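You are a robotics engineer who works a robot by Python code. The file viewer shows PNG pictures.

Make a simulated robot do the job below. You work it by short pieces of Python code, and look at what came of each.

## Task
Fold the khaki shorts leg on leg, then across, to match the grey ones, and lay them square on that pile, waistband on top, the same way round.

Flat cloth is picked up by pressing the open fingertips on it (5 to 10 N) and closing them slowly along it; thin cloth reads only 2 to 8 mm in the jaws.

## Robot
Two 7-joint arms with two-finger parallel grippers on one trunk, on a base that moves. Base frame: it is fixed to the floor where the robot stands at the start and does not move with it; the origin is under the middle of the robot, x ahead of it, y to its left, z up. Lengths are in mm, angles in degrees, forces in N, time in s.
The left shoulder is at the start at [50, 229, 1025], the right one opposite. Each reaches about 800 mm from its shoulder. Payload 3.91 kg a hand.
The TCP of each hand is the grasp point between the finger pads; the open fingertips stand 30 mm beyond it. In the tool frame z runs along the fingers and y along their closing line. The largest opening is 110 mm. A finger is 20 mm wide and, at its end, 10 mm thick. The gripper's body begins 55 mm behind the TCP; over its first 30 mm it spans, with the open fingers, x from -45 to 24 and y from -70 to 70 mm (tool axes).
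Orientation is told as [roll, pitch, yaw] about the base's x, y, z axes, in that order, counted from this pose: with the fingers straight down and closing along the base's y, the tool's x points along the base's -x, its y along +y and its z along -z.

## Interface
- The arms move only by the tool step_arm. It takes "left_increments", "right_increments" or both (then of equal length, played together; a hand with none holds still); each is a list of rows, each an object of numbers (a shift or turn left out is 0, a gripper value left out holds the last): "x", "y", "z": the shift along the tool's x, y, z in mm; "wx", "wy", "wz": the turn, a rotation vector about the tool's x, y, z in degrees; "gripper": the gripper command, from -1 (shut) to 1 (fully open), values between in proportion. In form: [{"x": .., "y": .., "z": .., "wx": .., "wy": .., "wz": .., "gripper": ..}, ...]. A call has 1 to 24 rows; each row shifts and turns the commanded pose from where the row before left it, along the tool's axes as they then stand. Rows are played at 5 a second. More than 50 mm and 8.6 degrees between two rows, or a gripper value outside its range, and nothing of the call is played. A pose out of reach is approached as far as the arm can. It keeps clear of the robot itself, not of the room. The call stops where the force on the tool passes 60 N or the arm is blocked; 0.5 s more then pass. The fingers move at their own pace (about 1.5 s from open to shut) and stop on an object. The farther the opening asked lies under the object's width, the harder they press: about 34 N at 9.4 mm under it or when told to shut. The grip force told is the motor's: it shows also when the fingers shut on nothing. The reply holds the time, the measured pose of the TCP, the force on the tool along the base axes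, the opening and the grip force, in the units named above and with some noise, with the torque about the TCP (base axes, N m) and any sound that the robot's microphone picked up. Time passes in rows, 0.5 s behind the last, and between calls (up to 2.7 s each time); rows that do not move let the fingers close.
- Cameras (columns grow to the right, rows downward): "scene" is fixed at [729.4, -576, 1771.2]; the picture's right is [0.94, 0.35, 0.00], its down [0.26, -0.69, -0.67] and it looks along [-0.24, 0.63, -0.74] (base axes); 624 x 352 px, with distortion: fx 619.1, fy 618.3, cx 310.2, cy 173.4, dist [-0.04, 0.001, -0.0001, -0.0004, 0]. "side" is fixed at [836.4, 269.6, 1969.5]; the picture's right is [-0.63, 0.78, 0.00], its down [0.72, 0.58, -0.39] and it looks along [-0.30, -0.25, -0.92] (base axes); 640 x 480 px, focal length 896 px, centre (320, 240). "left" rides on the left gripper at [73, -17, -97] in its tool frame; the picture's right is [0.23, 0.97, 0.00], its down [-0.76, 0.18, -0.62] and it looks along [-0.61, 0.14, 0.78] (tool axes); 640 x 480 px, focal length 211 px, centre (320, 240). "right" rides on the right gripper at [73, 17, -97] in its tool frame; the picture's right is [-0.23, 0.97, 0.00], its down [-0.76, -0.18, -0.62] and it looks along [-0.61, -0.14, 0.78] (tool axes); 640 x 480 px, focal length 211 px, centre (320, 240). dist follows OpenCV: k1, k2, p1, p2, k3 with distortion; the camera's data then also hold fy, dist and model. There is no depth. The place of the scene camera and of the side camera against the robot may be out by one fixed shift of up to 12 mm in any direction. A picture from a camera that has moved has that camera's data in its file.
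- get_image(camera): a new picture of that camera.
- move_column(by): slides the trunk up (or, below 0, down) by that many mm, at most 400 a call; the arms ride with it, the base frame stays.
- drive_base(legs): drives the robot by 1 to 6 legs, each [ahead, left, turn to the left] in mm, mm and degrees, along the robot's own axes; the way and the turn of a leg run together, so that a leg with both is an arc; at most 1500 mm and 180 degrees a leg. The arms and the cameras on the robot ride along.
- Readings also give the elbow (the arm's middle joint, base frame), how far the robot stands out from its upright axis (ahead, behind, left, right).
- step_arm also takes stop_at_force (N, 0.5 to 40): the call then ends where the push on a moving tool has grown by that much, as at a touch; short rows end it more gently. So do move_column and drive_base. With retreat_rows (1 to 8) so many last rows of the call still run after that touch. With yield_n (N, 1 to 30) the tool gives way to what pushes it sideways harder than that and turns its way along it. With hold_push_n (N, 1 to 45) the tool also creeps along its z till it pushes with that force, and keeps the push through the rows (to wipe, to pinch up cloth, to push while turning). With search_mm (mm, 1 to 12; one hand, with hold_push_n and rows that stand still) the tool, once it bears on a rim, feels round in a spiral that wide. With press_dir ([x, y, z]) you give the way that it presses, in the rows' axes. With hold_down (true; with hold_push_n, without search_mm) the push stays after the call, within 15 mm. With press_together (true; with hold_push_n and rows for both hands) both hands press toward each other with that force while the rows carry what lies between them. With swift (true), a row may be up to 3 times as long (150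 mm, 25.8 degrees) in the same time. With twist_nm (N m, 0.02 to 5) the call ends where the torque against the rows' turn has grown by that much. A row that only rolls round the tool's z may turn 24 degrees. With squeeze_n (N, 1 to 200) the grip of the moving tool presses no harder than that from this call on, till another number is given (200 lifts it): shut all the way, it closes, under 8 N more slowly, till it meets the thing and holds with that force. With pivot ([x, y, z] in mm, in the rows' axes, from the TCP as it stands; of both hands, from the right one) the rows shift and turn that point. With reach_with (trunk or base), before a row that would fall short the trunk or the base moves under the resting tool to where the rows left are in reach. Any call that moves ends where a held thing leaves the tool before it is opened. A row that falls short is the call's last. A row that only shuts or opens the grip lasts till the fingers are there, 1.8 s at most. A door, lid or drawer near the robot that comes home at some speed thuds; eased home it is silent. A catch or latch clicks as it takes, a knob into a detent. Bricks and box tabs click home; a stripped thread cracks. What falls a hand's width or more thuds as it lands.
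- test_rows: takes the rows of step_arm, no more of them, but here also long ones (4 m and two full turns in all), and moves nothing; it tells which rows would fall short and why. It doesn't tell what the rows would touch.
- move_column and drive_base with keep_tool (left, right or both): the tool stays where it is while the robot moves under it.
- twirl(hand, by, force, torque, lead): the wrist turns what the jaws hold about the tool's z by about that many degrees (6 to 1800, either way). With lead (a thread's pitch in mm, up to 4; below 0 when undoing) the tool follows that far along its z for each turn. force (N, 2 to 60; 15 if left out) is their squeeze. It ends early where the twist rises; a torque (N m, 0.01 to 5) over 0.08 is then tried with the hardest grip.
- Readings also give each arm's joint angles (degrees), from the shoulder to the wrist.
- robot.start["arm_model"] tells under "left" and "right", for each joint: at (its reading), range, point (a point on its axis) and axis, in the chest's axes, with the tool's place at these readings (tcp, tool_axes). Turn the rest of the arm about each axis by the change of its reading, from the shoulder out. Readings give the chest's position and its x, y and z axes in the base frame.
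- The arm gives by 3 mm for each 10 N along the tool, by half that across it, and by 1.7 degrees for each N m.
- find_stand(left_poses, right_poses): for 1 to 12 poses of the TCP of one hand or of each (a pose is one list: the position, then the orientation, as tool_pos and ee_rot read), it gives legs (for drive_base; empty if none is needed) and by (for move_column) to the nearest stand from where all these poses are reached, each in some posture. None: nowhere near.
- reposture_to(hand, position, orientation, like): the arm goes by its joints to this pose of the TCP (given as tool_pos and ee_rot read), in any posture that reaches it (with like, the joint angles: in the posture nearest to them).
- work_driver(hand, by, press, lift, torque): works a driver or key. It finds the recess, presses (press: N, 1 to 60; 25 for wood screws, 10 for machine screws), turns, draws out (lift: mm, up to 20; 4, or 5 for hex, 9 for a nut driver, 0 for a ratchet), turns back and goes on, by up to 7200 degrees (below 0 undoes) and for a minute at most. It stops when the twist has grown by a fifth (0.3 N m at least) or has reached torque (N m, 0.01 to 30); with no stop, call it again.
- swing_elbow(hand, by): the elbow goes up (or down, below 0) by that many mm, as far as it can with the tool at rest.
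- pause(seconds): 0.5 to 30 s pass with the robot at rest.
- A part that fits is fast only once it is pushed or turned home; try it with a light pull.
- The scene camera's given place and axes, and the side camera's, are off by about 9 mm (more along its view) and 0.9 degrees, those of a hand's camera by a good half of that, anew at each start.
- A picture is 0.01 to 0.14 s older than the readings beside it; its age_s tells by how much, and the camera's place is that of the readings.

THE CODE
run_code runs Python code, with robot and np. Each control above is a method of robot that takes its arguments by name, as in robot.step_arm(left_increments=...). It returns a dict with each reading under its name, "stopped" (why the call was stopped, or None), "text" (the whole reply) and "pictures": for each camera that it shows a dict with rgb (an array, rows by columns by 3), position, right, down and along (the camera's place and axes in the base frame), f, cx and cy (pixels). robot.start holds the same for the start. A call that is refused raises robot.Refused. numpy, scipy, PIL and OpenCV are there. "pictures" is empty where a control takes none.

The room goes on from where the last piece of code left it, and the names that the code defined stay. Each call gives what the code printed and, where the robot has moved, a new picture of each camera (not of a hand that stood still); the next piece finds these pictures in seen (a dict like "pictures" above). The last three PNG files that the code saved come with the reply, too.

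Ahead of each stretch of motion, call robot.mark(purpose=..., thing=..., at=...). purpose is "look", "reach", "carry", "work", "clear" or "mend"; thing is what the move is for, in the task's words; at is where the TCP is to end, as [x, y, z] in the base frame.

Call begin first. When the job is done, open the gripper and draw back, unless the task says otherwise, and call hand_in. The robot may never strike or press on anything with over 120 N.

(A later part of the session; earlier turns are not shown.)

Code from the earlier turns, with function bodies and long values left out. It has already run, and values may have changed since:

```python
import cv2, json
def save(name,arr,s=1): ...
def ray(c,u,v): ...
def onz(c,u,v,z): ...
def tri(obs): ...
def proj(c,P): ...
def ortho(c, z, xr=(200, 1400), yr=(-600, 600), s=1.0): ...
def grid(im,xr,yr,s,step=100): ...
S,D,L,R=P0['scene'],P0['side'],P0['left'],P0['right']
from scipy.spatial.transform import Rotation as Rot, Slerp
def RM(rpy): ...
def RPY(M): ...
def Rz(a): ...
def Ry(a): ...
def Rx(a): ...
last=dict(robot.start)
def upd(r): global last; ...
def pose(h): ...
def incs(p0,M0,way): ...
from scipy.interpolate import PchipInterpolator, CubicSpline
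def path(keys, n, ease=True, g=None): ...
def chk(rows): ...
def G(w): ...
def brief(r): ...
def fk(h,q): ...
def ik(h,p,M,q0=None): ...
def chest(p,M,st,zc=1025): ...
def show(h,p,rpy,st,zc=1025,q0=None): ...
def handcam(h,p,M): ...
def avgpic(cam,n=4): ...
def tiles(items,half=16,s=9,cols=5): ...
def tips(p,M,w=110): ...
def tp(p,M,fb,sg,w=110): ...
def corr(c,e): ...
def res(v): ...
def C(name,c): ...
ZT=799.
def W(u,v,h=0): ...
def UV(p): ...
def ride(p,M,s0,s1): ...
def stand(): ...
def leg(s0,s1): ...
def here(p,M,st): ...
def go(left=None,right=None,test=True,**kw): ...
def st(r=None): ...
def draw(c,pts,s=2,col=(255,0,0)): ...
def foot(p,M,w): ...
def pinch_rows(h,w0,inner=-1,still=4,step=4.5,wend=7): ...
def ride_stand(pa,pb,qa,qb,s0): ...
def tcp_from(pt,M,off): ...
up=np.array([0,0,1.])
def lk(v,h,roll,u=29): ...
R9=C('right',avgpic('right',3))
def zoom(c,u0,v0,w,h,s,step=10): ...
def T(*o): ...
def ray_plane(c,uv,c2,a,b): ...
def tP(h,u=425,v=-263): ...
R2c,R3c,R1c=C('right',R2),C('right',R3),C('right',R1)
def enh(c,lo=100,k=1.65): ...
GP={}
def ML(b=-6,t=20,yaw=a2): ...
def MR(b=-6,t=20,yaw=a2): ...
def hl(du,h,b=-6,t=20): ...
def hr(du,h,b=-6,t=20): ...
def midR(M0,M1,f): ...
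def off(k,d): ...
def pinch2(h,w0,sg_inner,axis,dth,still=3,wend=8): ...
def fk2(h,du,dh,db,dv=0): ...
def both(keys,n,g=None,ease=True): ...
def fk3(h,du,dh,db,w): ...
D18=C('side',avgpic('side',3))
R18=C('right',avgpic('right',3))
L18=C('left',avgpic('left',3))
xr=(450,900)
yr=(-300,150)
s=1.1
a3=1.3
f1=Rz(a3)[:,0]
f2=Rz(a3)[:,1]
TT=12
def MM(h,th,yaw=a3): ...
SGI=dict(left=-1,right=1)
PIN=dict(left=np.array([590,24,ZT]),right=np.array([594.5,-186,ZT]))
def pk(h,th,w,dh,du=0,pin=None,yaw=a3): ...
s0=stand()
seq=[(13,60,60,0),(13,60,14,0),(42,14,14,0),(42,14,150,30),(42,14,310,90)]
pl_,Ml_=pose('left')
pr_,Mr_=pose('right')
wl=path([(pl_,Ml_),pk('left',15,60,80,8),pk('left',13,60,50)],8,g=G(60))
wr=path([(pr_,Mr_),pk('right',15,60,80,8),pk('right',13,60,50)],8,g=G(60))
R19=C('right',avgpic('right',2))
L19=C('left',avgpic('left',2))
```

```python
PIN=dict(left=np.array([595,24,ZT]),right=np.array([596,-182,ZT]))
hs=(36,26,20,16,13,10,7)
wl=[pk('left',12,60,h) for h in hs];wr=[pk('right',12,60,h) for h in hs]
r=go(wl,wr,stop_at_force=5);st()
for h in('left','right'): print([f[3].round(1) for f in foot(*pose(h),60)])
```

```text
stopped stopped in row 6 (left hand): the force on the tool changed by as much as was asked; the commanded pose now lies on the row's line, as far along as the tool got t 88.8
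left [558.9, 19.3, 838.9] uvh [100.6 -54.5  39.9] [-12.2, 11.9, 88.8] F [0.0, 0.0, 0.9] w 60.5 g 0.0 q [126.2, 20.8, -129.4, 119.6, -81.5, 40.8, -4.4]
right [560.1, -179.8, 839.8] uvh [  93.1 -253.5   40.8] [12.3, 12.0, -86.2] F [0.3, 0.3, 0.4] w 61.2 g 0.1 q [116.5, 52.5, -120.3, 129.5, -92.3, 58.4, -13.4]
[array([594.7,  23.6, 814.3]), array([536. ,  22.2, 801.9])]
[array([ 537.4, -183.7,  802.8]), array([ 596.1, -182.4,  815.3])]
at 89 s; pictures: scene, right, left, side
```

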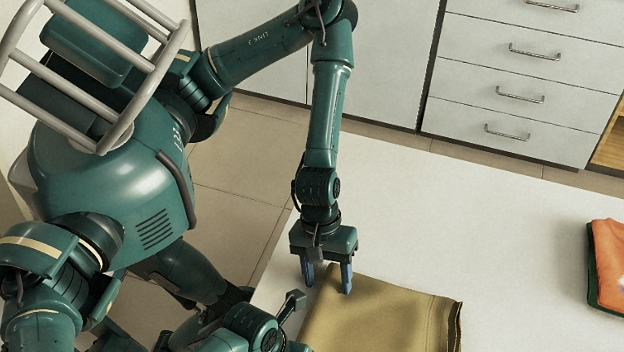

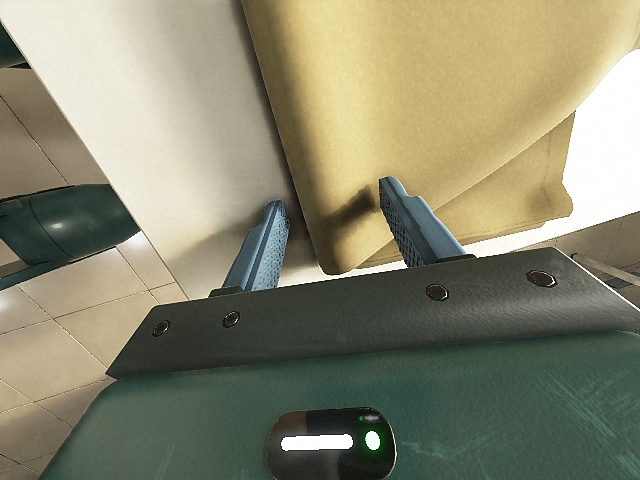

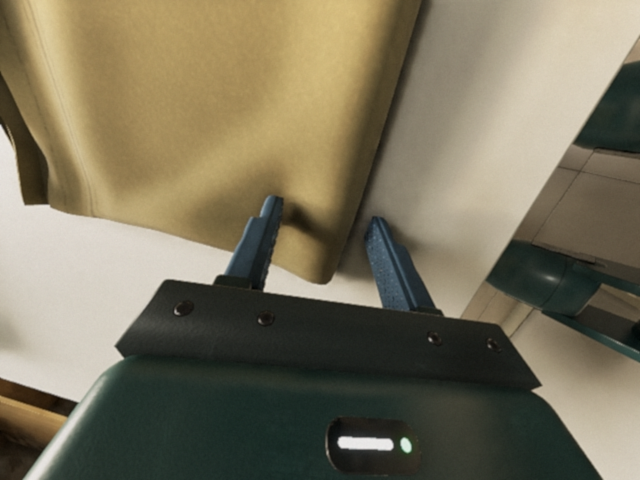

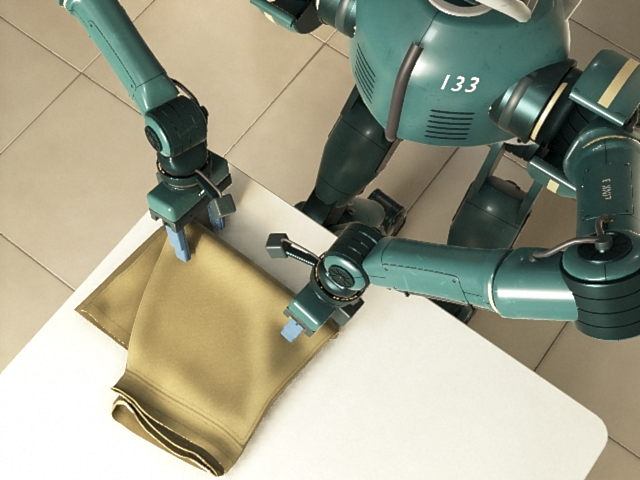

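```python
def pinch3(h):
    p,M=pose(h);sg=SGI[h];w0=60
    RT=lambda d:Rot.from_rotvec(f2*np.radians(-d)).as_matrix()@M   # d>0: more lean
    outer=p+M@np.array([-10,-sg*w0/2,30]);outer[2]=801.7
    th0=9.7;N=RT(th0-12.2);p1=outer-N@np.array([-10,-sg*w0/2,30])
    way=[(p1,N,None)]*4
    tip=p1+N@np.array([-10,sg*w0/2,30])
    for w in np.linspace(w0,24,11)[1:]:
        th=np.degrees(np.arcsin(np.sin(np.radians(th0))*(w0+7)/(w+7)));N=RT(th-12.2)
        way.append((tip-N@np.array([-10,sg*w/2,30]),N,G(w)))
    for w,th in[(17,26),(13,30),(12,30),(12,30)]:
        N=RT(th-12.2);way.append((tip-N@np.array([-10,sg*w/2,30]),N,-1))
    return way
wl,wr=pinch3('left'),pinch3('right')
robot.mark(purpose='reach',thing='pinch the fold edge of the khaki shorts',at=wr[-1][0].tolist())
r=go(wl,wr,test=True,hold_push_n=7);st()
R20=C('right',avgpic('right',1));L20=C('left',avgpic('left',1))
save('c1.png',np.hstack([R20['rgb'][40:300,220:460],L20['rgb'][40:300,200:440]]),3.2)
```

```text
stopped None t 92.8
left [575.7, 18.3, 835.2] uvh [117.4 -56.3  36.2] [-30.5, 10.7, 85.2] F [-1.6, -0.5, 5.2] w 9.5 g 34.2 q [126.3, 18.1, -132.2, 126.7, -118.6, 42.4, 26.2]
right [576.1, -178.7, 833.5] uvh [ 109.2 -253.1   34.5] [30.6, 10.3, -82.2] F [-0.6, 1.5, 2.9] w 10.5 g 33.4 q [112.6, 54.1, -121.8, 136.9, -122.6, 57.7, 1.9]
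at 93 s; pictures: scene, right, left, side, c1.png
```

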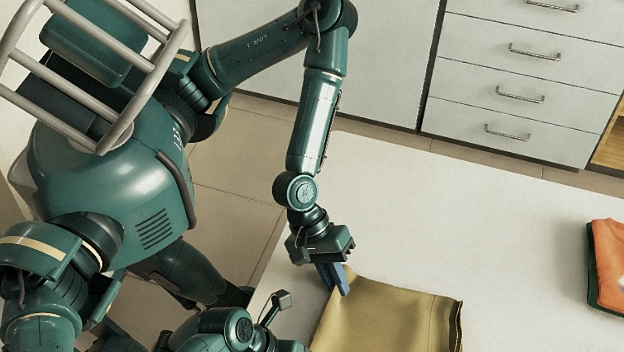

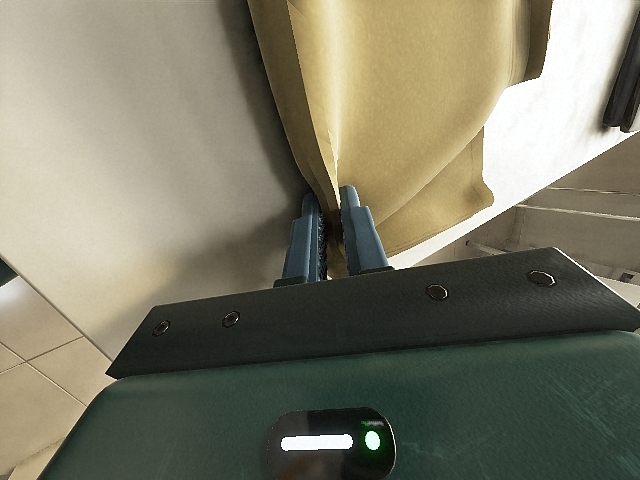

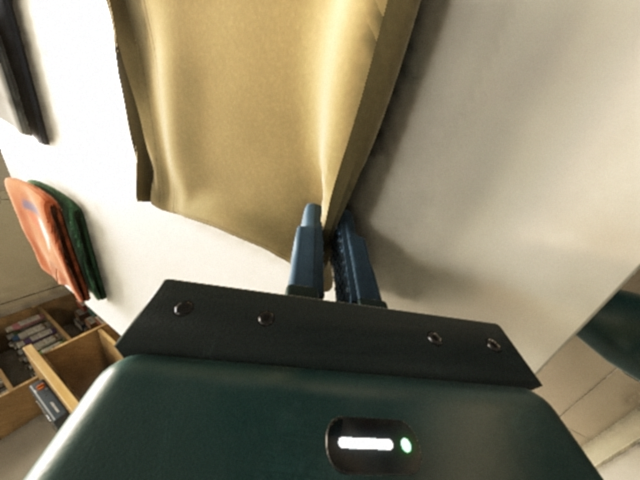

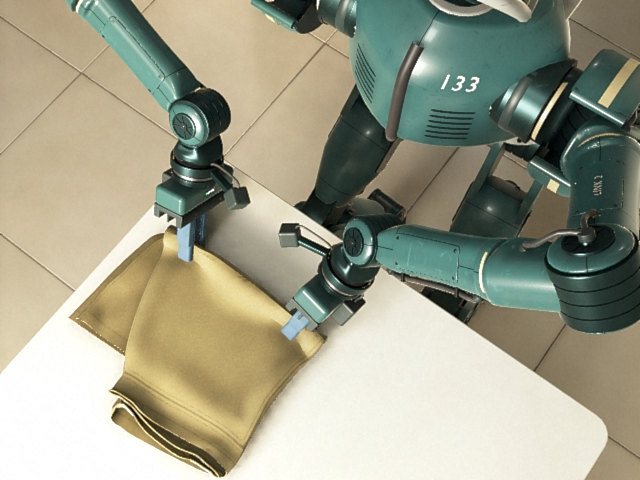

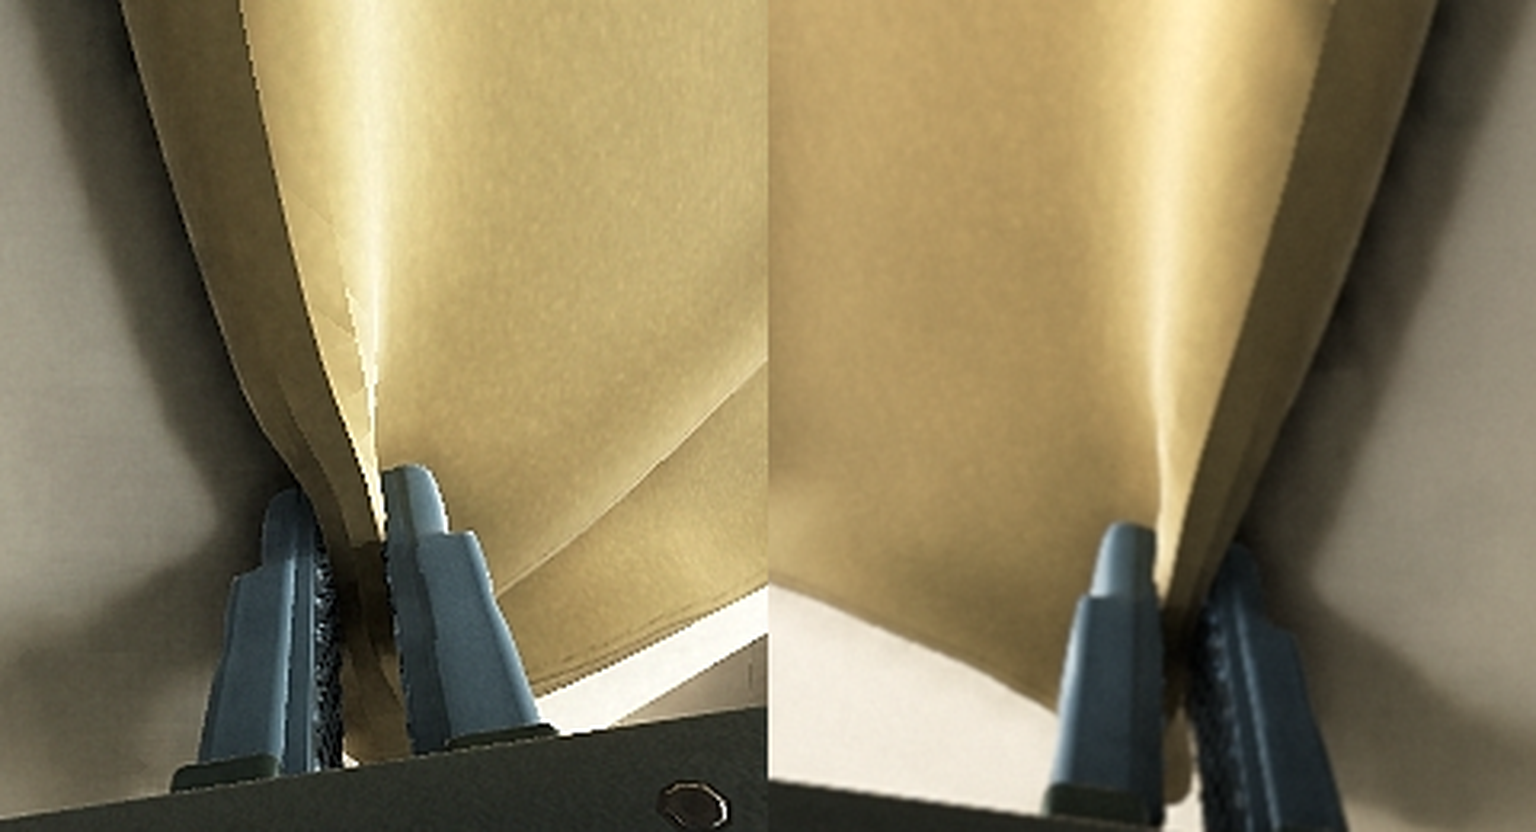

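```python
G1={h:pose(h) for h in('left','right')}
TIP1={h:G1[h][0]+G1[h][1]@np.array([0,0,30]) for h in G1};print(TIP1)
def fk4(h,du,dh,dth):
    N=Rot.from_rotvec(f2*np.radians(-dth)).as_matrix()@G1[h][1]
    return (tcp_from(TIP1[h]+du*f1+dh*up,N,[0,0,30]),N)
def both2(fn,keys,n,g=None):
    K=np.array(keys,float)
    seg=np.maximum(np.linalg.norm(np.diff(K[:,:2],axis=0),axis=1),np.abs(np.diff(K[:,2]))*4)+1e-6
    t=np.r_[0,np.cumsum(seg)];t/=t[-1];f=PchipInterpolator(t,K)
    v=np.ones(n);v[0]=.4;v[1]=.8;v[-1]=.3;v[-2]=.55;v[-3]=.8
    u=np.clip(np.cumsum(v)/v.sum(),0,1)
    return [[fn(h,*f(a))+(g,) for a in u] for h in('left','right')]
wl,wr=both2(fk4,[(0,0,0),(8,60,0),(50,150,-2),(105,235,-5),(115,305,-5)],17)
robot.mark(purpose='carry',thing='folded khaki shorts',at=wr[-1][0].tolist())
r=go(wl,wr);st()
```

```text
{'left': array([590.47115781,  12.24346716, 809.80056483]), 'right': array([ 590.60334119, -172.05309509,  808.09386394])}
stopped None t 96.6
left [694.5, 19.8, 1138.6] uvh [236.1 -60.  339.6] [-25.2, 10.7, 86.1] F [0.0, -0.9, -1.4] w 8.8 g 32.5 q [136.2, 16.3, -108.6, 71.9, -58.1, 75.8, -42.2]
right [695.5, -176.8, 1137.9] uvh [ 228.5 -256.4  338.9] [25.6, 10.8, -83.3] F [0.1, 1.1, -1.0] w 10.2 g 33.9 q [133.3, 36.8, -101.3, 83.4, -68.0, 83.3, -43.4]
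at 97 s; pictures: scene, right, left, side
```

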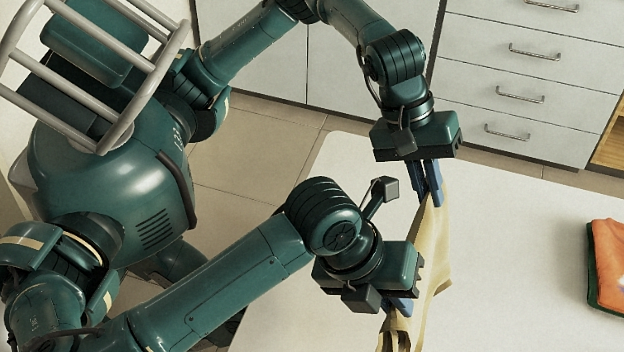

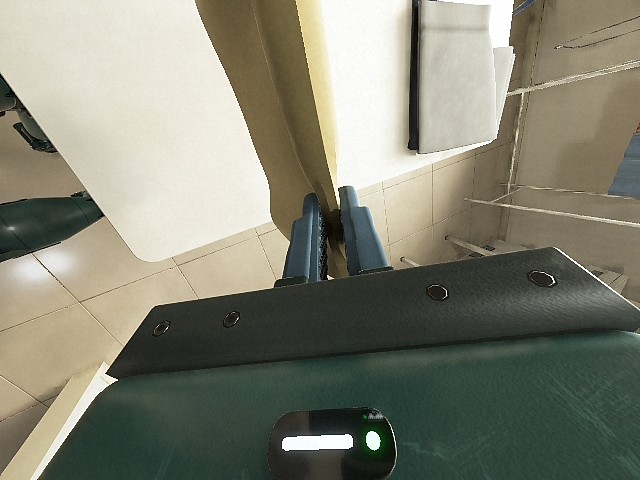

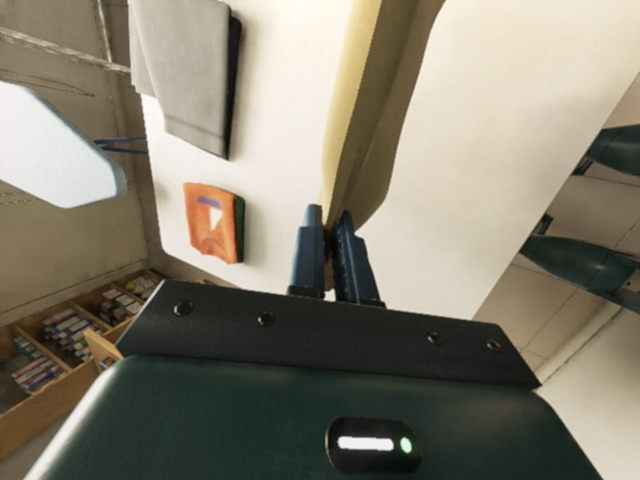

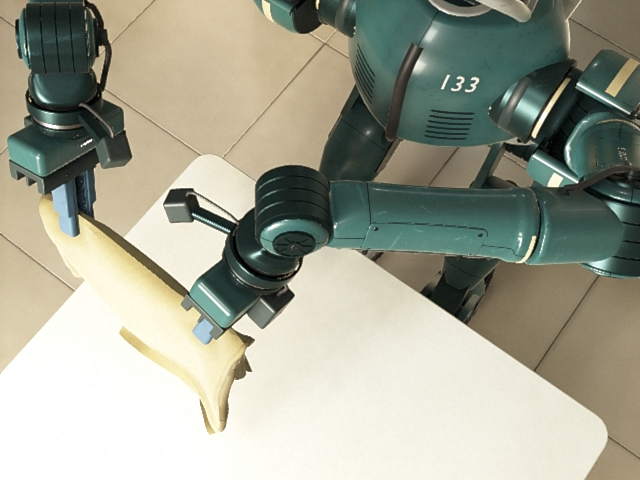

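```python
R21=C('right',avgpic('right',2));L21=C('left',avgpic('left',2));D21=C('side',avgpic('side',2));S21=C('scene',avgpic('scene',2))
save('c1.png',np.hstack([zoom(D21,20,170,260,280,3,20),zoom(S21,330,140,173,210,4,20)[:840]]))
print('white thing',[onz(R21,*uv,0).round() for uv in[(108,365),(72,376),(0,462),(40,478)]])
print('wall base',[onz(L21,*uv,0).round() for uv in[(520,385),(600,305)]],[onz(C('scene',S),*uv,0).round() for uv in[(200,85),(125,182),(62,282)]],[onz(R18,*uv,0).round() for uv in[(65,420),(20,460)]])
ag=88.1;g1=Rz(ag)[:,0];g2=Rz(ag)[:,1]
MID1=(TIP1['left']+TIP1['right'])/2
FIN=np.array([1205,-172,822.])
def fk5(h,du,dh,th,dv=0):
    Rr=Rz(ag-a3)
    N=Rot.from_rotvec(g2*np.radians(-(th-30))).as_matrix()@Rr@G1[h][1]
    rel=TIP1[h]-MID1;rel[2]=0
    return (tcp_from(FIN+Rr@rel+du*g1+dv*g2+dh*up,N,[0,0,30]),N)
Es=(1189,-650,88.1)
seq=[(255,250,40),(250,205,40),(208,165,42),(120,85,48),(50,35,55),(0,9,60),(-60,30,60)]
for h in('left','right'):
    q0=last[h+'_joint angles']
    for k in seq:
        p,M=fk5(h,*k);q0=show(h,p.round().tolist(),RPY(M).round().tolist(),Es,q0=q0)
print(robot.test_rows(left_increments=incs(*pose('left'),[here(*fk5('left',*k),Es) for k in seq]),right_increments=incs(*pose('right'),[here(*fk5('right',*k),Es) for k in seq]))['text'])
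```

```text
white thing [array([ -350., -1030.,     0.]), array([ -505., -1007.,     0.]), array([-1028., -1355.,     0.]), array([-1005., -1606.,     0.])]
wall base [array([-428.,  983.,    0.]), array([-400.,  349.,    0.])] [array([-475., 1282.,   -0.]), array([-467.,  657.,    0.]), array([-418.,  192.,    0.])] [array([-400., -993.,    0.]), array([ -614., -1114.,     0.])]
left [1114.0, 69.0, 1094.0] [-41.0, 9.0, 170.0] (1189, -650, 88.1) chest [716.  99.  69.] q [ 118.    8. -112.   36.  -66.   61.  -67.] err 0.0 elbow [327. 253. 138.] reach 592.0
left [1114.0, 64.0, 1049.0] [-41.0, 9.0, 170.0] (1189, -650, 88.1) chest [711.  99.  24.] q [ 117.   12. -115.   48.  -69.   54.  -60.] err 0.0 elbow [327. 278. 132.] reach 573.0
left [1113.0, 22.0, 1009.0] [-43.0, 9.0, 170.0] (1189, -650, 88.1) chest [669.  98. -16.] q [ 122.   20. -122.   72.  -79.   44.  -42.] err 0.0 elbow [307. 322. 148.] reach 517.0
left [1110.0, -69.0, 927.0] [-49.0, 8.0, 169.0] (1189, -650, 88.1) chest [578.  98. -98.] q [ 117.   34. -119.  106. -122.   47.   -4.] err 0.0 elbow [294. 387. 111.] reach 400.0
left [1107.0, -141.0, 874.0] [-56.0, 7.0, 168.0] (1189, -650, 88.1) chest [ 506.   99. -151.] q [ 107.   40. -118.  125. -151.   59.   15.] err 0.0 elbow [292. 413.  63.] reach 319.0
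left [1106.0, -192.0, 846.0] [-61.0, 6.0, 167.0] (1189, -650, 88.1) chest [ 455.   98. -179.] q [ 113.   31. -133.  134. -163.   68.   35.] err 7.3 elbow [305. 378.  95.] reach 276.0
left [1104.0, -252.0, 867.0] [-61.0, 6.0, 167.0] (1189, -650, 88.1) chest [ 395.   98. -158.] q [ 103.   36. -121.  143. -163.   82.   27.] err 16.0 elbow [305. 400.  49.] reach 232.0
right [1311.0, 59.0, 1094.0] [41.0, 9.0, 6.0] (1189, -650, 88.1) chest [713. -98.  69.] q [ 116.   10. -103.   39.  -75.   63.  -65.] err 0.0 elbow [ 330. -261.  129.] reach 589.0
right [1311.0, 54.0, 1049.0] [41.0, 9.0, 6.0] (1189, -650, 88.1) chest [708. -99.  24.] q [ 114.   14. -106.   50.  -79.   57.  -58.] err 0.0 elbow [ 331. -288.  118.] reach 570.0
right [1310.0, 11.0, 1009.0] [43.0, 9.0, 7.0] (1189, -650, 88.1) chest [665. -99. -16.] q [ 116.   24. -111.   74.  -88.   50.  -42.] err 0.0 elbow [ 314. -339.  121.] reach 512.0
right [1307.0, -79.0, 927.0] [49.0, 8.0, 7.0] (1189, -650, 88.1) chest [575. -99. -98.] q [ 110.   37. -110.  107. -124.   52.   -8.] err 0.0 elbow [ 297. -399.   82.] reach 397.0
right [1304.0, -151.0, 874.0] [56.0, 7.0, 8.0] (1189, -650, 88.1) chest [ 503.  -98. -151.] q [ 100.   42. -111.  125. -151.   63.   10.] err 0.0 elbow [ 291. -421.   37.] reach 316.0
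right [1302.0, -203.0, 846.0] [61.0, 6.0, 9.0] (1189, -650, 88.1) chest [ 451.  -98. -179.] q [ 116.   29. -135.  135. -163.   68.   39.] err 7.2 elbow [ 306. -368.  107.] reach 272.0
right [1300.0, -263.0, 867.0] [61.0, 6.0, 9.0] (1189, -650, 88.1) chest [ 390.  -98. -158.] q [ 131.   10. -146.  143. -160.   71.   63.] err 19.5 elbow [ 292. -273.  190.] reach 232.0
left hand would fall short: row 6, 7 (row 6: joint 5 at its end (1 is at the shoulder); short by 8.0 mm and 1.0 degrees; the last pose is in reach with the trunk moved by 50.0 mm; with reach_with the robot looks for a place from which the rows are in reach)
right hand would fall short: row 6, 7 (row 6: joint 5 at its end (1 is at the shoulder); short by 8.0 mm and 1.0 degrees; the last pose is in reach with the trunk moved by 50.0 mm; with reach_with the robot looks for a place from which the rows are in reach)
at 99 s; pictures: scene, side, c1.png
```

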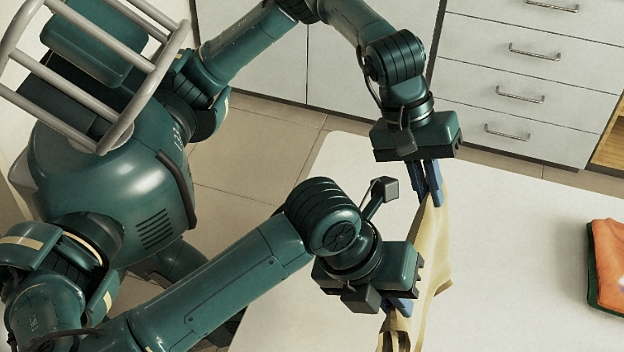

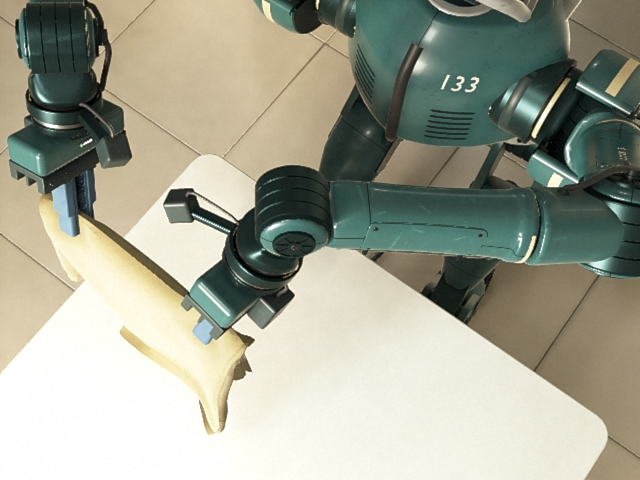

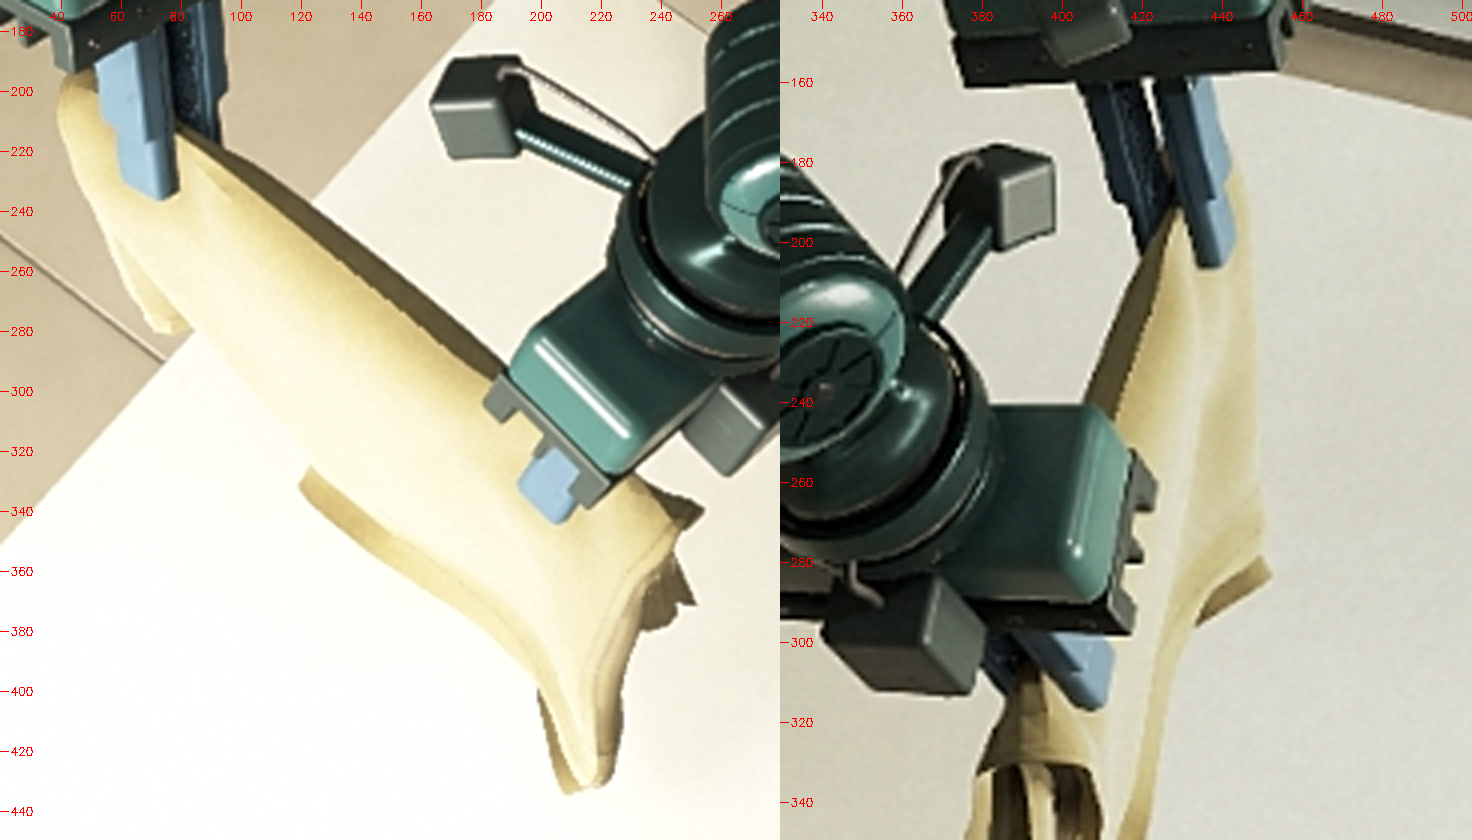

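```python
Es=(1188,-690,88.1)
seq=[(245,250,50),(243,205,50),(205,165,50),(120,85,52),(50,35,56),(0,9,60),(-50,20,56)]
print(robot.test_rows(left_increments=incs(*pose('left'),[here(*fk5('left',*k),Es) for k in seq]),right_increments=incs(*pose('right'),[here(*fk5('right',*k),Es) for k in seq]))['text'])
s0=stand();s1=(400,-675,88.1)
l1,l2=leg(s0,s1),leg(s1,Es);print(l1,l2)
# clearance of the arc from the table leg and rail
pts=[];x,y,a=s0
for i in range(100):
    d=Rz(a+l1[2]/200)@np.array([l1[0],l1[1],0])/100;x+=d[0];y+=d[1];a+=l1[2]/100;pts.append((x,y))
pts=np.array(pts);print(pts[-1],pts[:,0].min(),min(np.linalg.norm(pts-q,axis=1).min() for q in[(487,-228),(520,-228),(482,-150),(478,-60)]))
robot.mark(purpose='carry',thing='folded khaki shorts',at=fk5('right',0,9,60)[0].tolist())
r=upd(robot.drive_base(legs=[l1,l2]));st();print(stand())
```

```text
every row is in reach
[-316.4544013458451, -665.4439658123122, 84.71200741259858] [11.134527331032519, -788.0640978379326, 0.0]
[ 400.00212314 -675.00573639] 130.46077841634352 313.91587177050303
stopped None t 112.5
left [1179.4, -174.9, 1138.3] uvh [ 712.1 -275.6  339.3] [-25.2, 10.7, 169.7] F [1.2, -0.8, -1.0] w 7.8 g 30.7 q [136.1, 16.3, -108.6, 71.9, -58.1, 75.7, -42.2]
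right [1374.7, -195.8, 1137.4] uvh [ 906.3 -305.   338.4] [25.6, 10.9, 0.4] F [-1.9, 0.4, -0.7] w 8.2 g 28.7 q [133.3, 36.9, -101.3, 83.4, -68.0, 83.3, -43.3]
(1185.8, -706.6, 87.06520686013924)
at 113 s; pictures: scene, right, left, side
```

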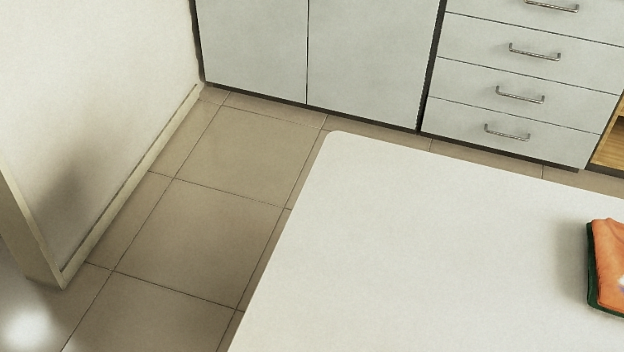

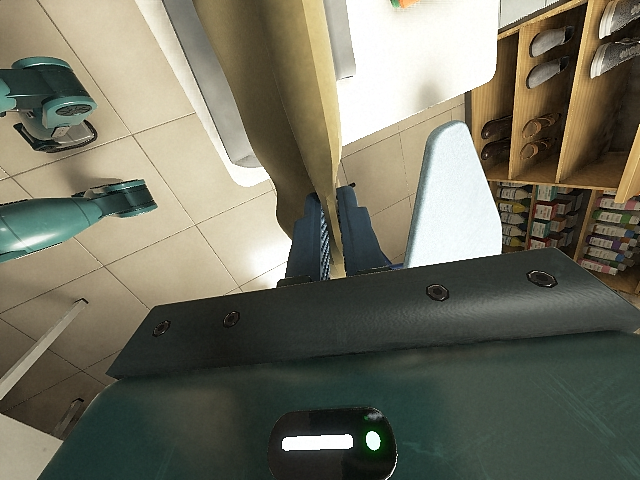

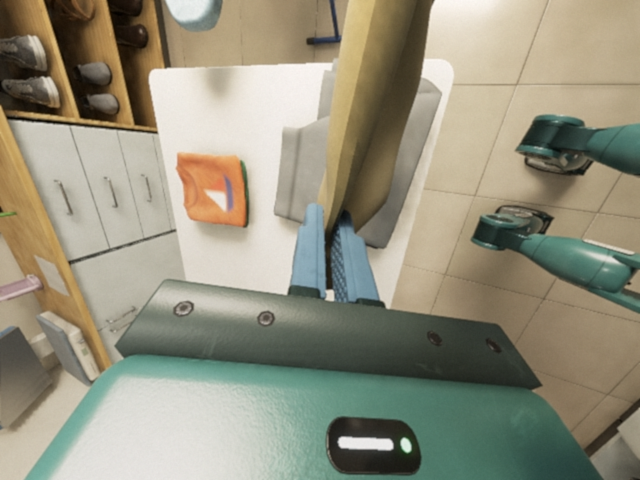

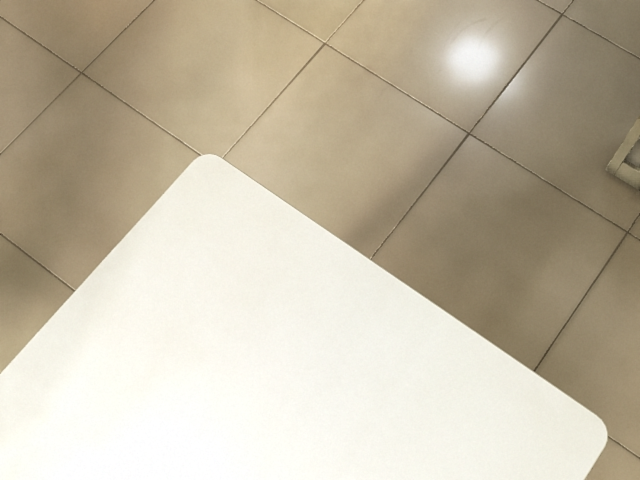

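```python
R22=C('right',avgpic('right',3));L22=C('left',avgpic('left',3));print(last['robot x, y, heading'],stand())
xr=(1000,1450);yr=(-280,170);s=1.6
def poly(im,P,xr,yr,s,col=(0,255,0)):
    q=np.array([[(yr[1]-p[1])*s,(xr[1]-p[0])*s] for p in P]).round().astype(np.int32);cv2.polylines(im,[q],True,col,1);return im
GO=[GP['A'],GP['B'],GP['B2'],[1285,-22],GP['E'],GP['Dd'],GP['Cc']]
save('o1.png',np.hstack([poly(grid(ortho(c,821,xr,yr,s),xr,yr,s,50),GO,xr,yr,s) for c in (L22,R22)]))
save('c1.png',np.hstack([R22['rgb'][0:300,140:400],L22['rgb'][0:300,240:500]]),3)
```

```text
[1184.5, -701.3, 86.9] (1185.8, -706.6, 87.06520686013924)
at 114 s; pictures: o1.png, c1.png
```

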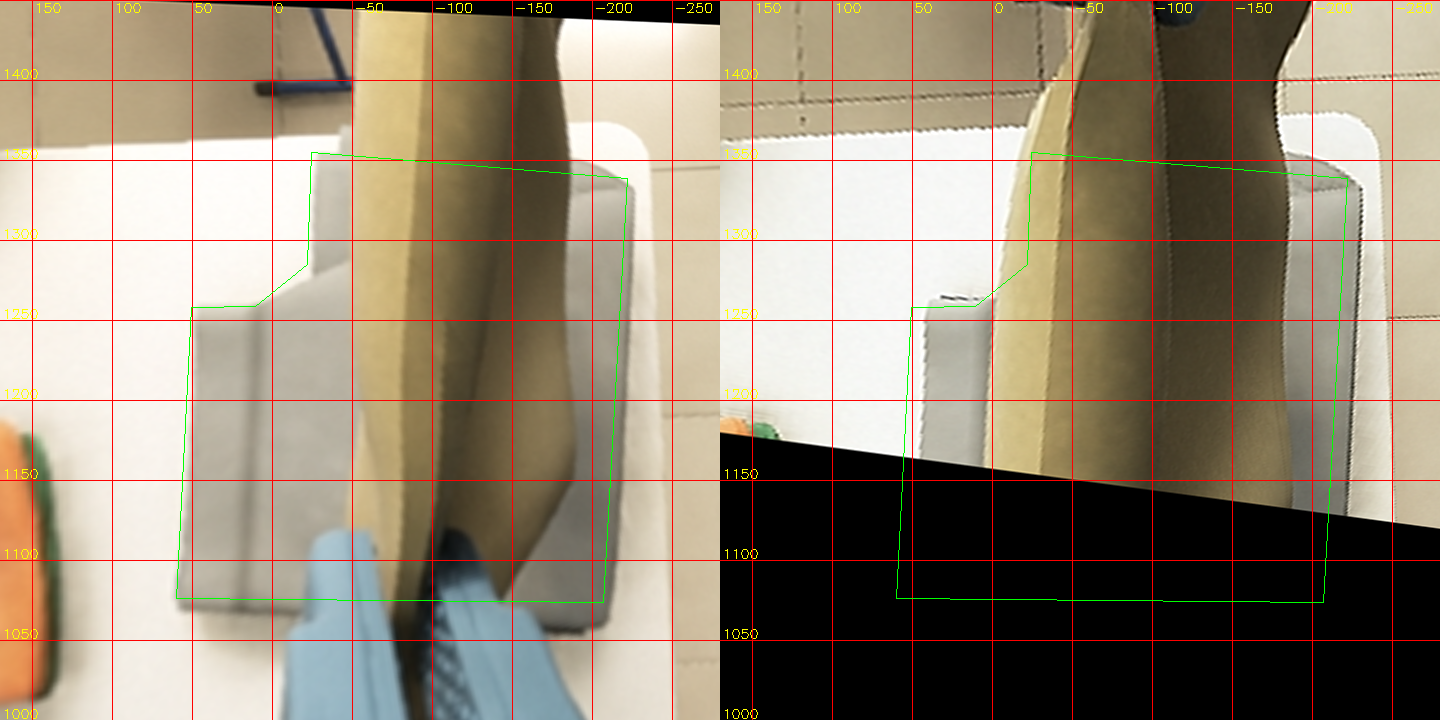

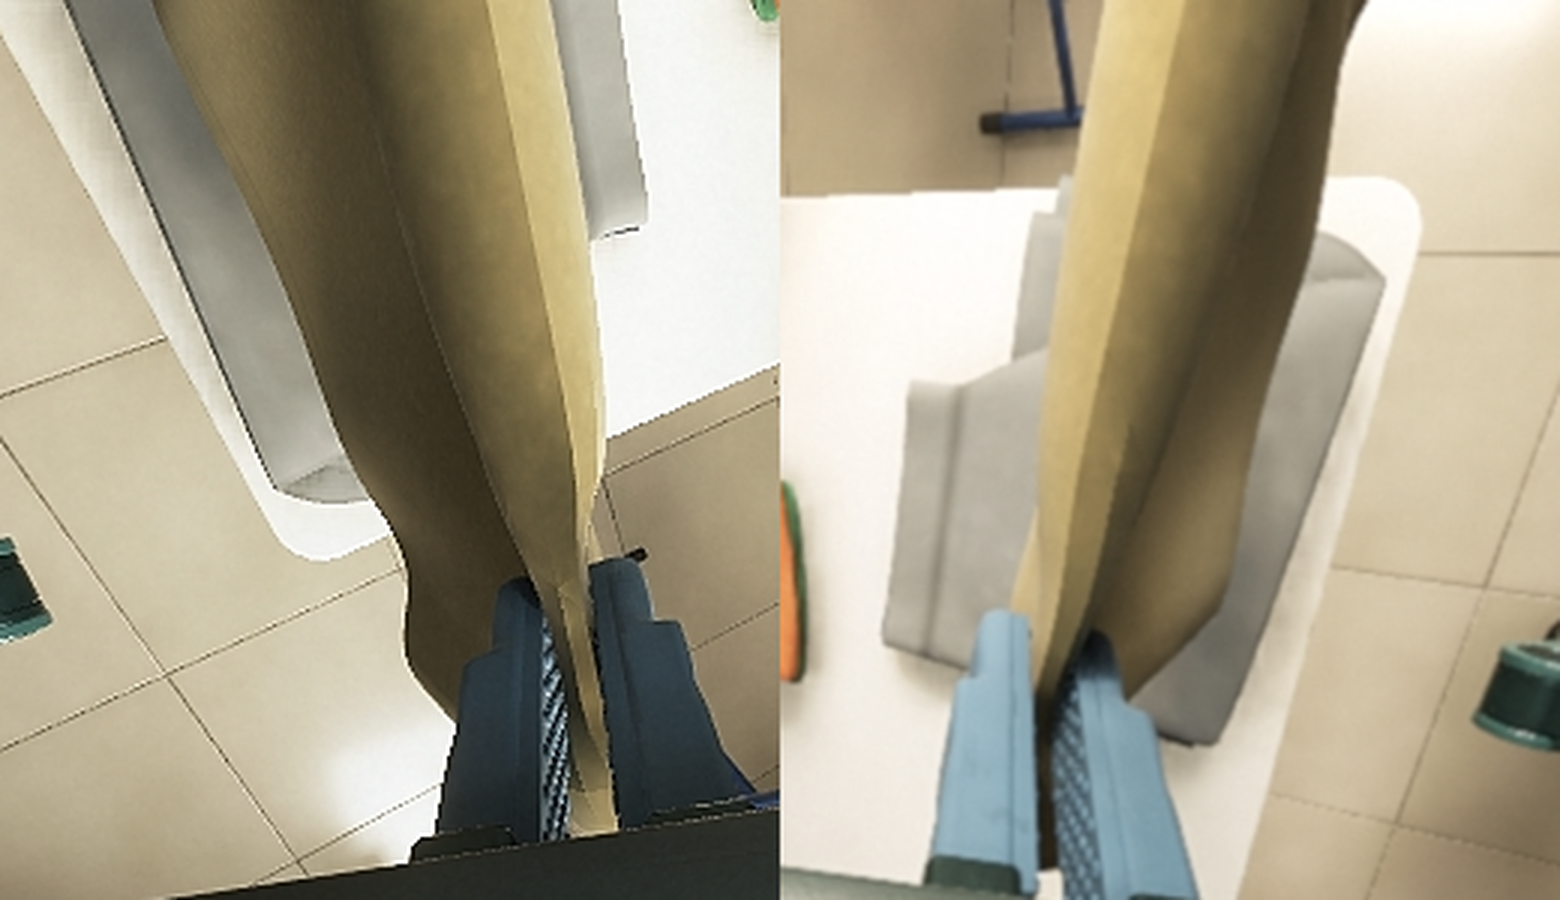

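```python
FIN=np.array([1201,-186,822.]);ag=87.9;g1=Rz(ag)[:,0];g2=Rz(ag)[:,1]
pl_,Ml_=pose('left');pr_,Mr_=pose('right')
wl=path([(pl_,Ml_),fk5('left',190,282,44),fk5('left',250,252,50)],12)
wr=path([(pr_,Mr_),fk5('right',190,282,44),fk5('right',250,252,50)],12)
print([round(float(np.linalg.norm(a[0]+a[1]@[0,0,30]-b[0]-b[1]@[0,0,30])),1) for a,b in zip(wl,wr)])
robot.mark(purpose='carry',thing='folded khaki shorts onto the grey pile',at=fk5('right',0,9,60)[0].tolist())
r=go(wl,wr);st()
```

```text
[184.0, 184.3, 184.5, 184.7, 184.8, 184.8, 184.7, 184.5, 184.4, 184.3, 184.3, 184.3]
stopped None t 117.0
left [1111.3, 46.9, 1093.5] uvh [653.7 -51.1 294.5] [-50.3, 8.0, 168.5] F [0.9, -0.4, -1.1] w 7.5 g 30.1 q [114.7, 9.1, -109.5, 35.7, -73.5, 51.2, -67.1]
right [1308.3, 36.1, 1093.3] uvh [850.  -70.4 294.3] [50.3, 7.2, 7.6] F [-1.8, 0.3, -0.5] w 8.2 g 27.1 q [111.5, 5.6, -99.6, 32.1, -82.3, 54.4, -68.2]
at 117 s; pictures: scene, right, left, side
```

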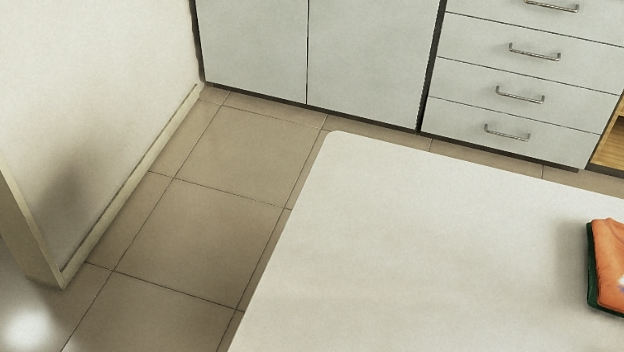

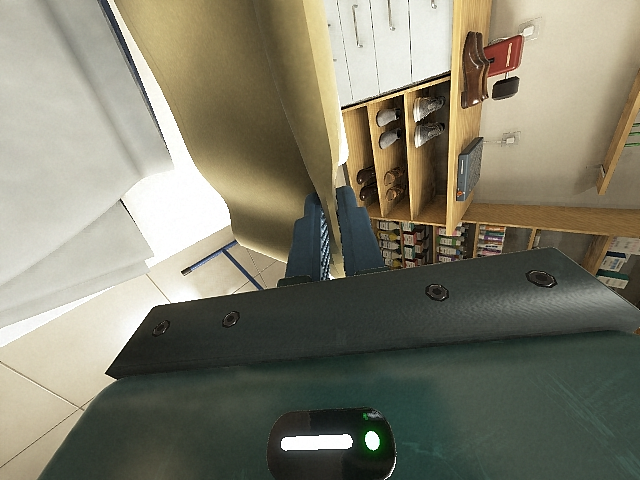

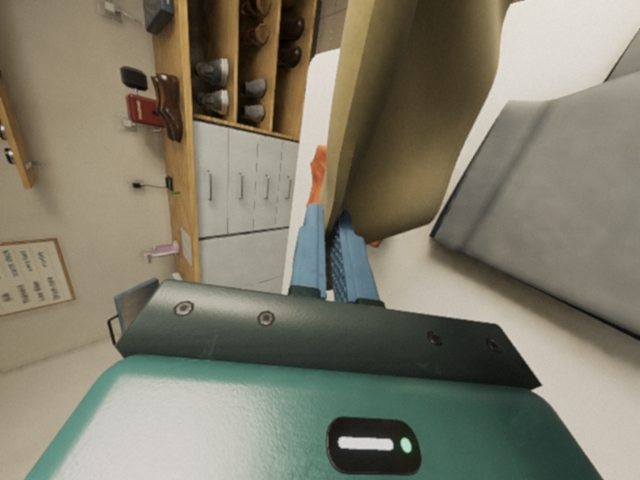

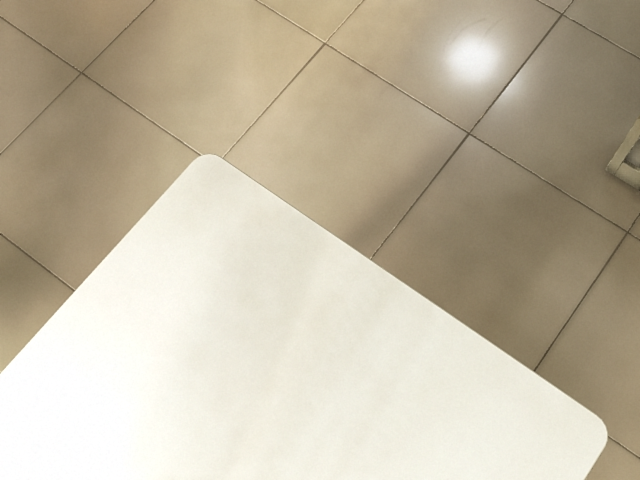

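```python
R23=C('right',avgpic('right',1));L23=C('left',avgpic('left',1))
for z in(890,910):
    print(z,'R',[onz(R23,*uv,z).round() for uv in[(120,10),(165,100),(200,170),(230,212),(238,243)]])
    print(z,'L',[onz(L23,*uv,z).round() for uv in[(435,222),(470,140),(498,60),(509,5)]])
print([ (pose(h)[0]+pose(h)[1]@[0,0,30]).round() for h in('left','right')])
```

```text
890 R [array([1133.,   48.,  890.]), array([1199.,   49.,  890.]), array([1268.,   50.,  890.]), array([1326.,   61.,  890.]), array([1368.,   53.,  890.])]
890 L [array([1107.,   50.,  890.]), array([1203.,   51.,  890.]), array([1274.,   57.,  890.]), array([1315.,   67.,  890.])]
910 R [array([1142.,   42.,  910.]), array([1204.,   43.,  910.]), array([1268.,   44.,  910.]), array([1321.,   54.,  910.]), array([1360.,   47.,  910.])]
910 L [array([1111.,   45.,  910.]), array([1200.,   46.,  910.]), array([1266.,   52.,  910.]), array([1305.,   61.,  910.])]
[array([1119.,   69., 1075.]), array([1303.,   59., 1074.])]
at 120 s; pictures: none, as the robot has not moved
```

```python
wl,wr=both2(fk5,[(250,252,50),(247,208,50),(228,172,50),(183,138,51),(132,100,53),(80,62,56),(38,33,58),(14,17,60)],20)
r=go(wl,wr);st()
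R24=C('right',avgpic('right',2));L24=C('left',avgpic('left',2))
save('c1.png',np.hstack([R24['rgb'][0:300,120:480],L24['rgb'][0:300,160:520]]),2.2)
```

```text
stopped None t 124.0
left [1102.2, -189.9, 855.7] uvh [ 634.3 -287.2   56.7] [-61.4, 6.1, 167.2] F [0.3, 3.3, 4.5] w 7.5 g 29.1 q [104.7, 39.5, -123.0, 124.4, -164.2, 60.9, 22.2]
right [1297.3, -201.5, 855.8] uvh [ 828.7 -307.3   56.8] [61.3, 5.9, 8.8] F [-1.2, 2.7, 6.6] w 7.1 g 24.8 q [101.6, 36.7, -119.0, 123.2, -163.1, 62.2, 19.8]
at 124 s; pictures: scene, right, left, side, c1.png
```

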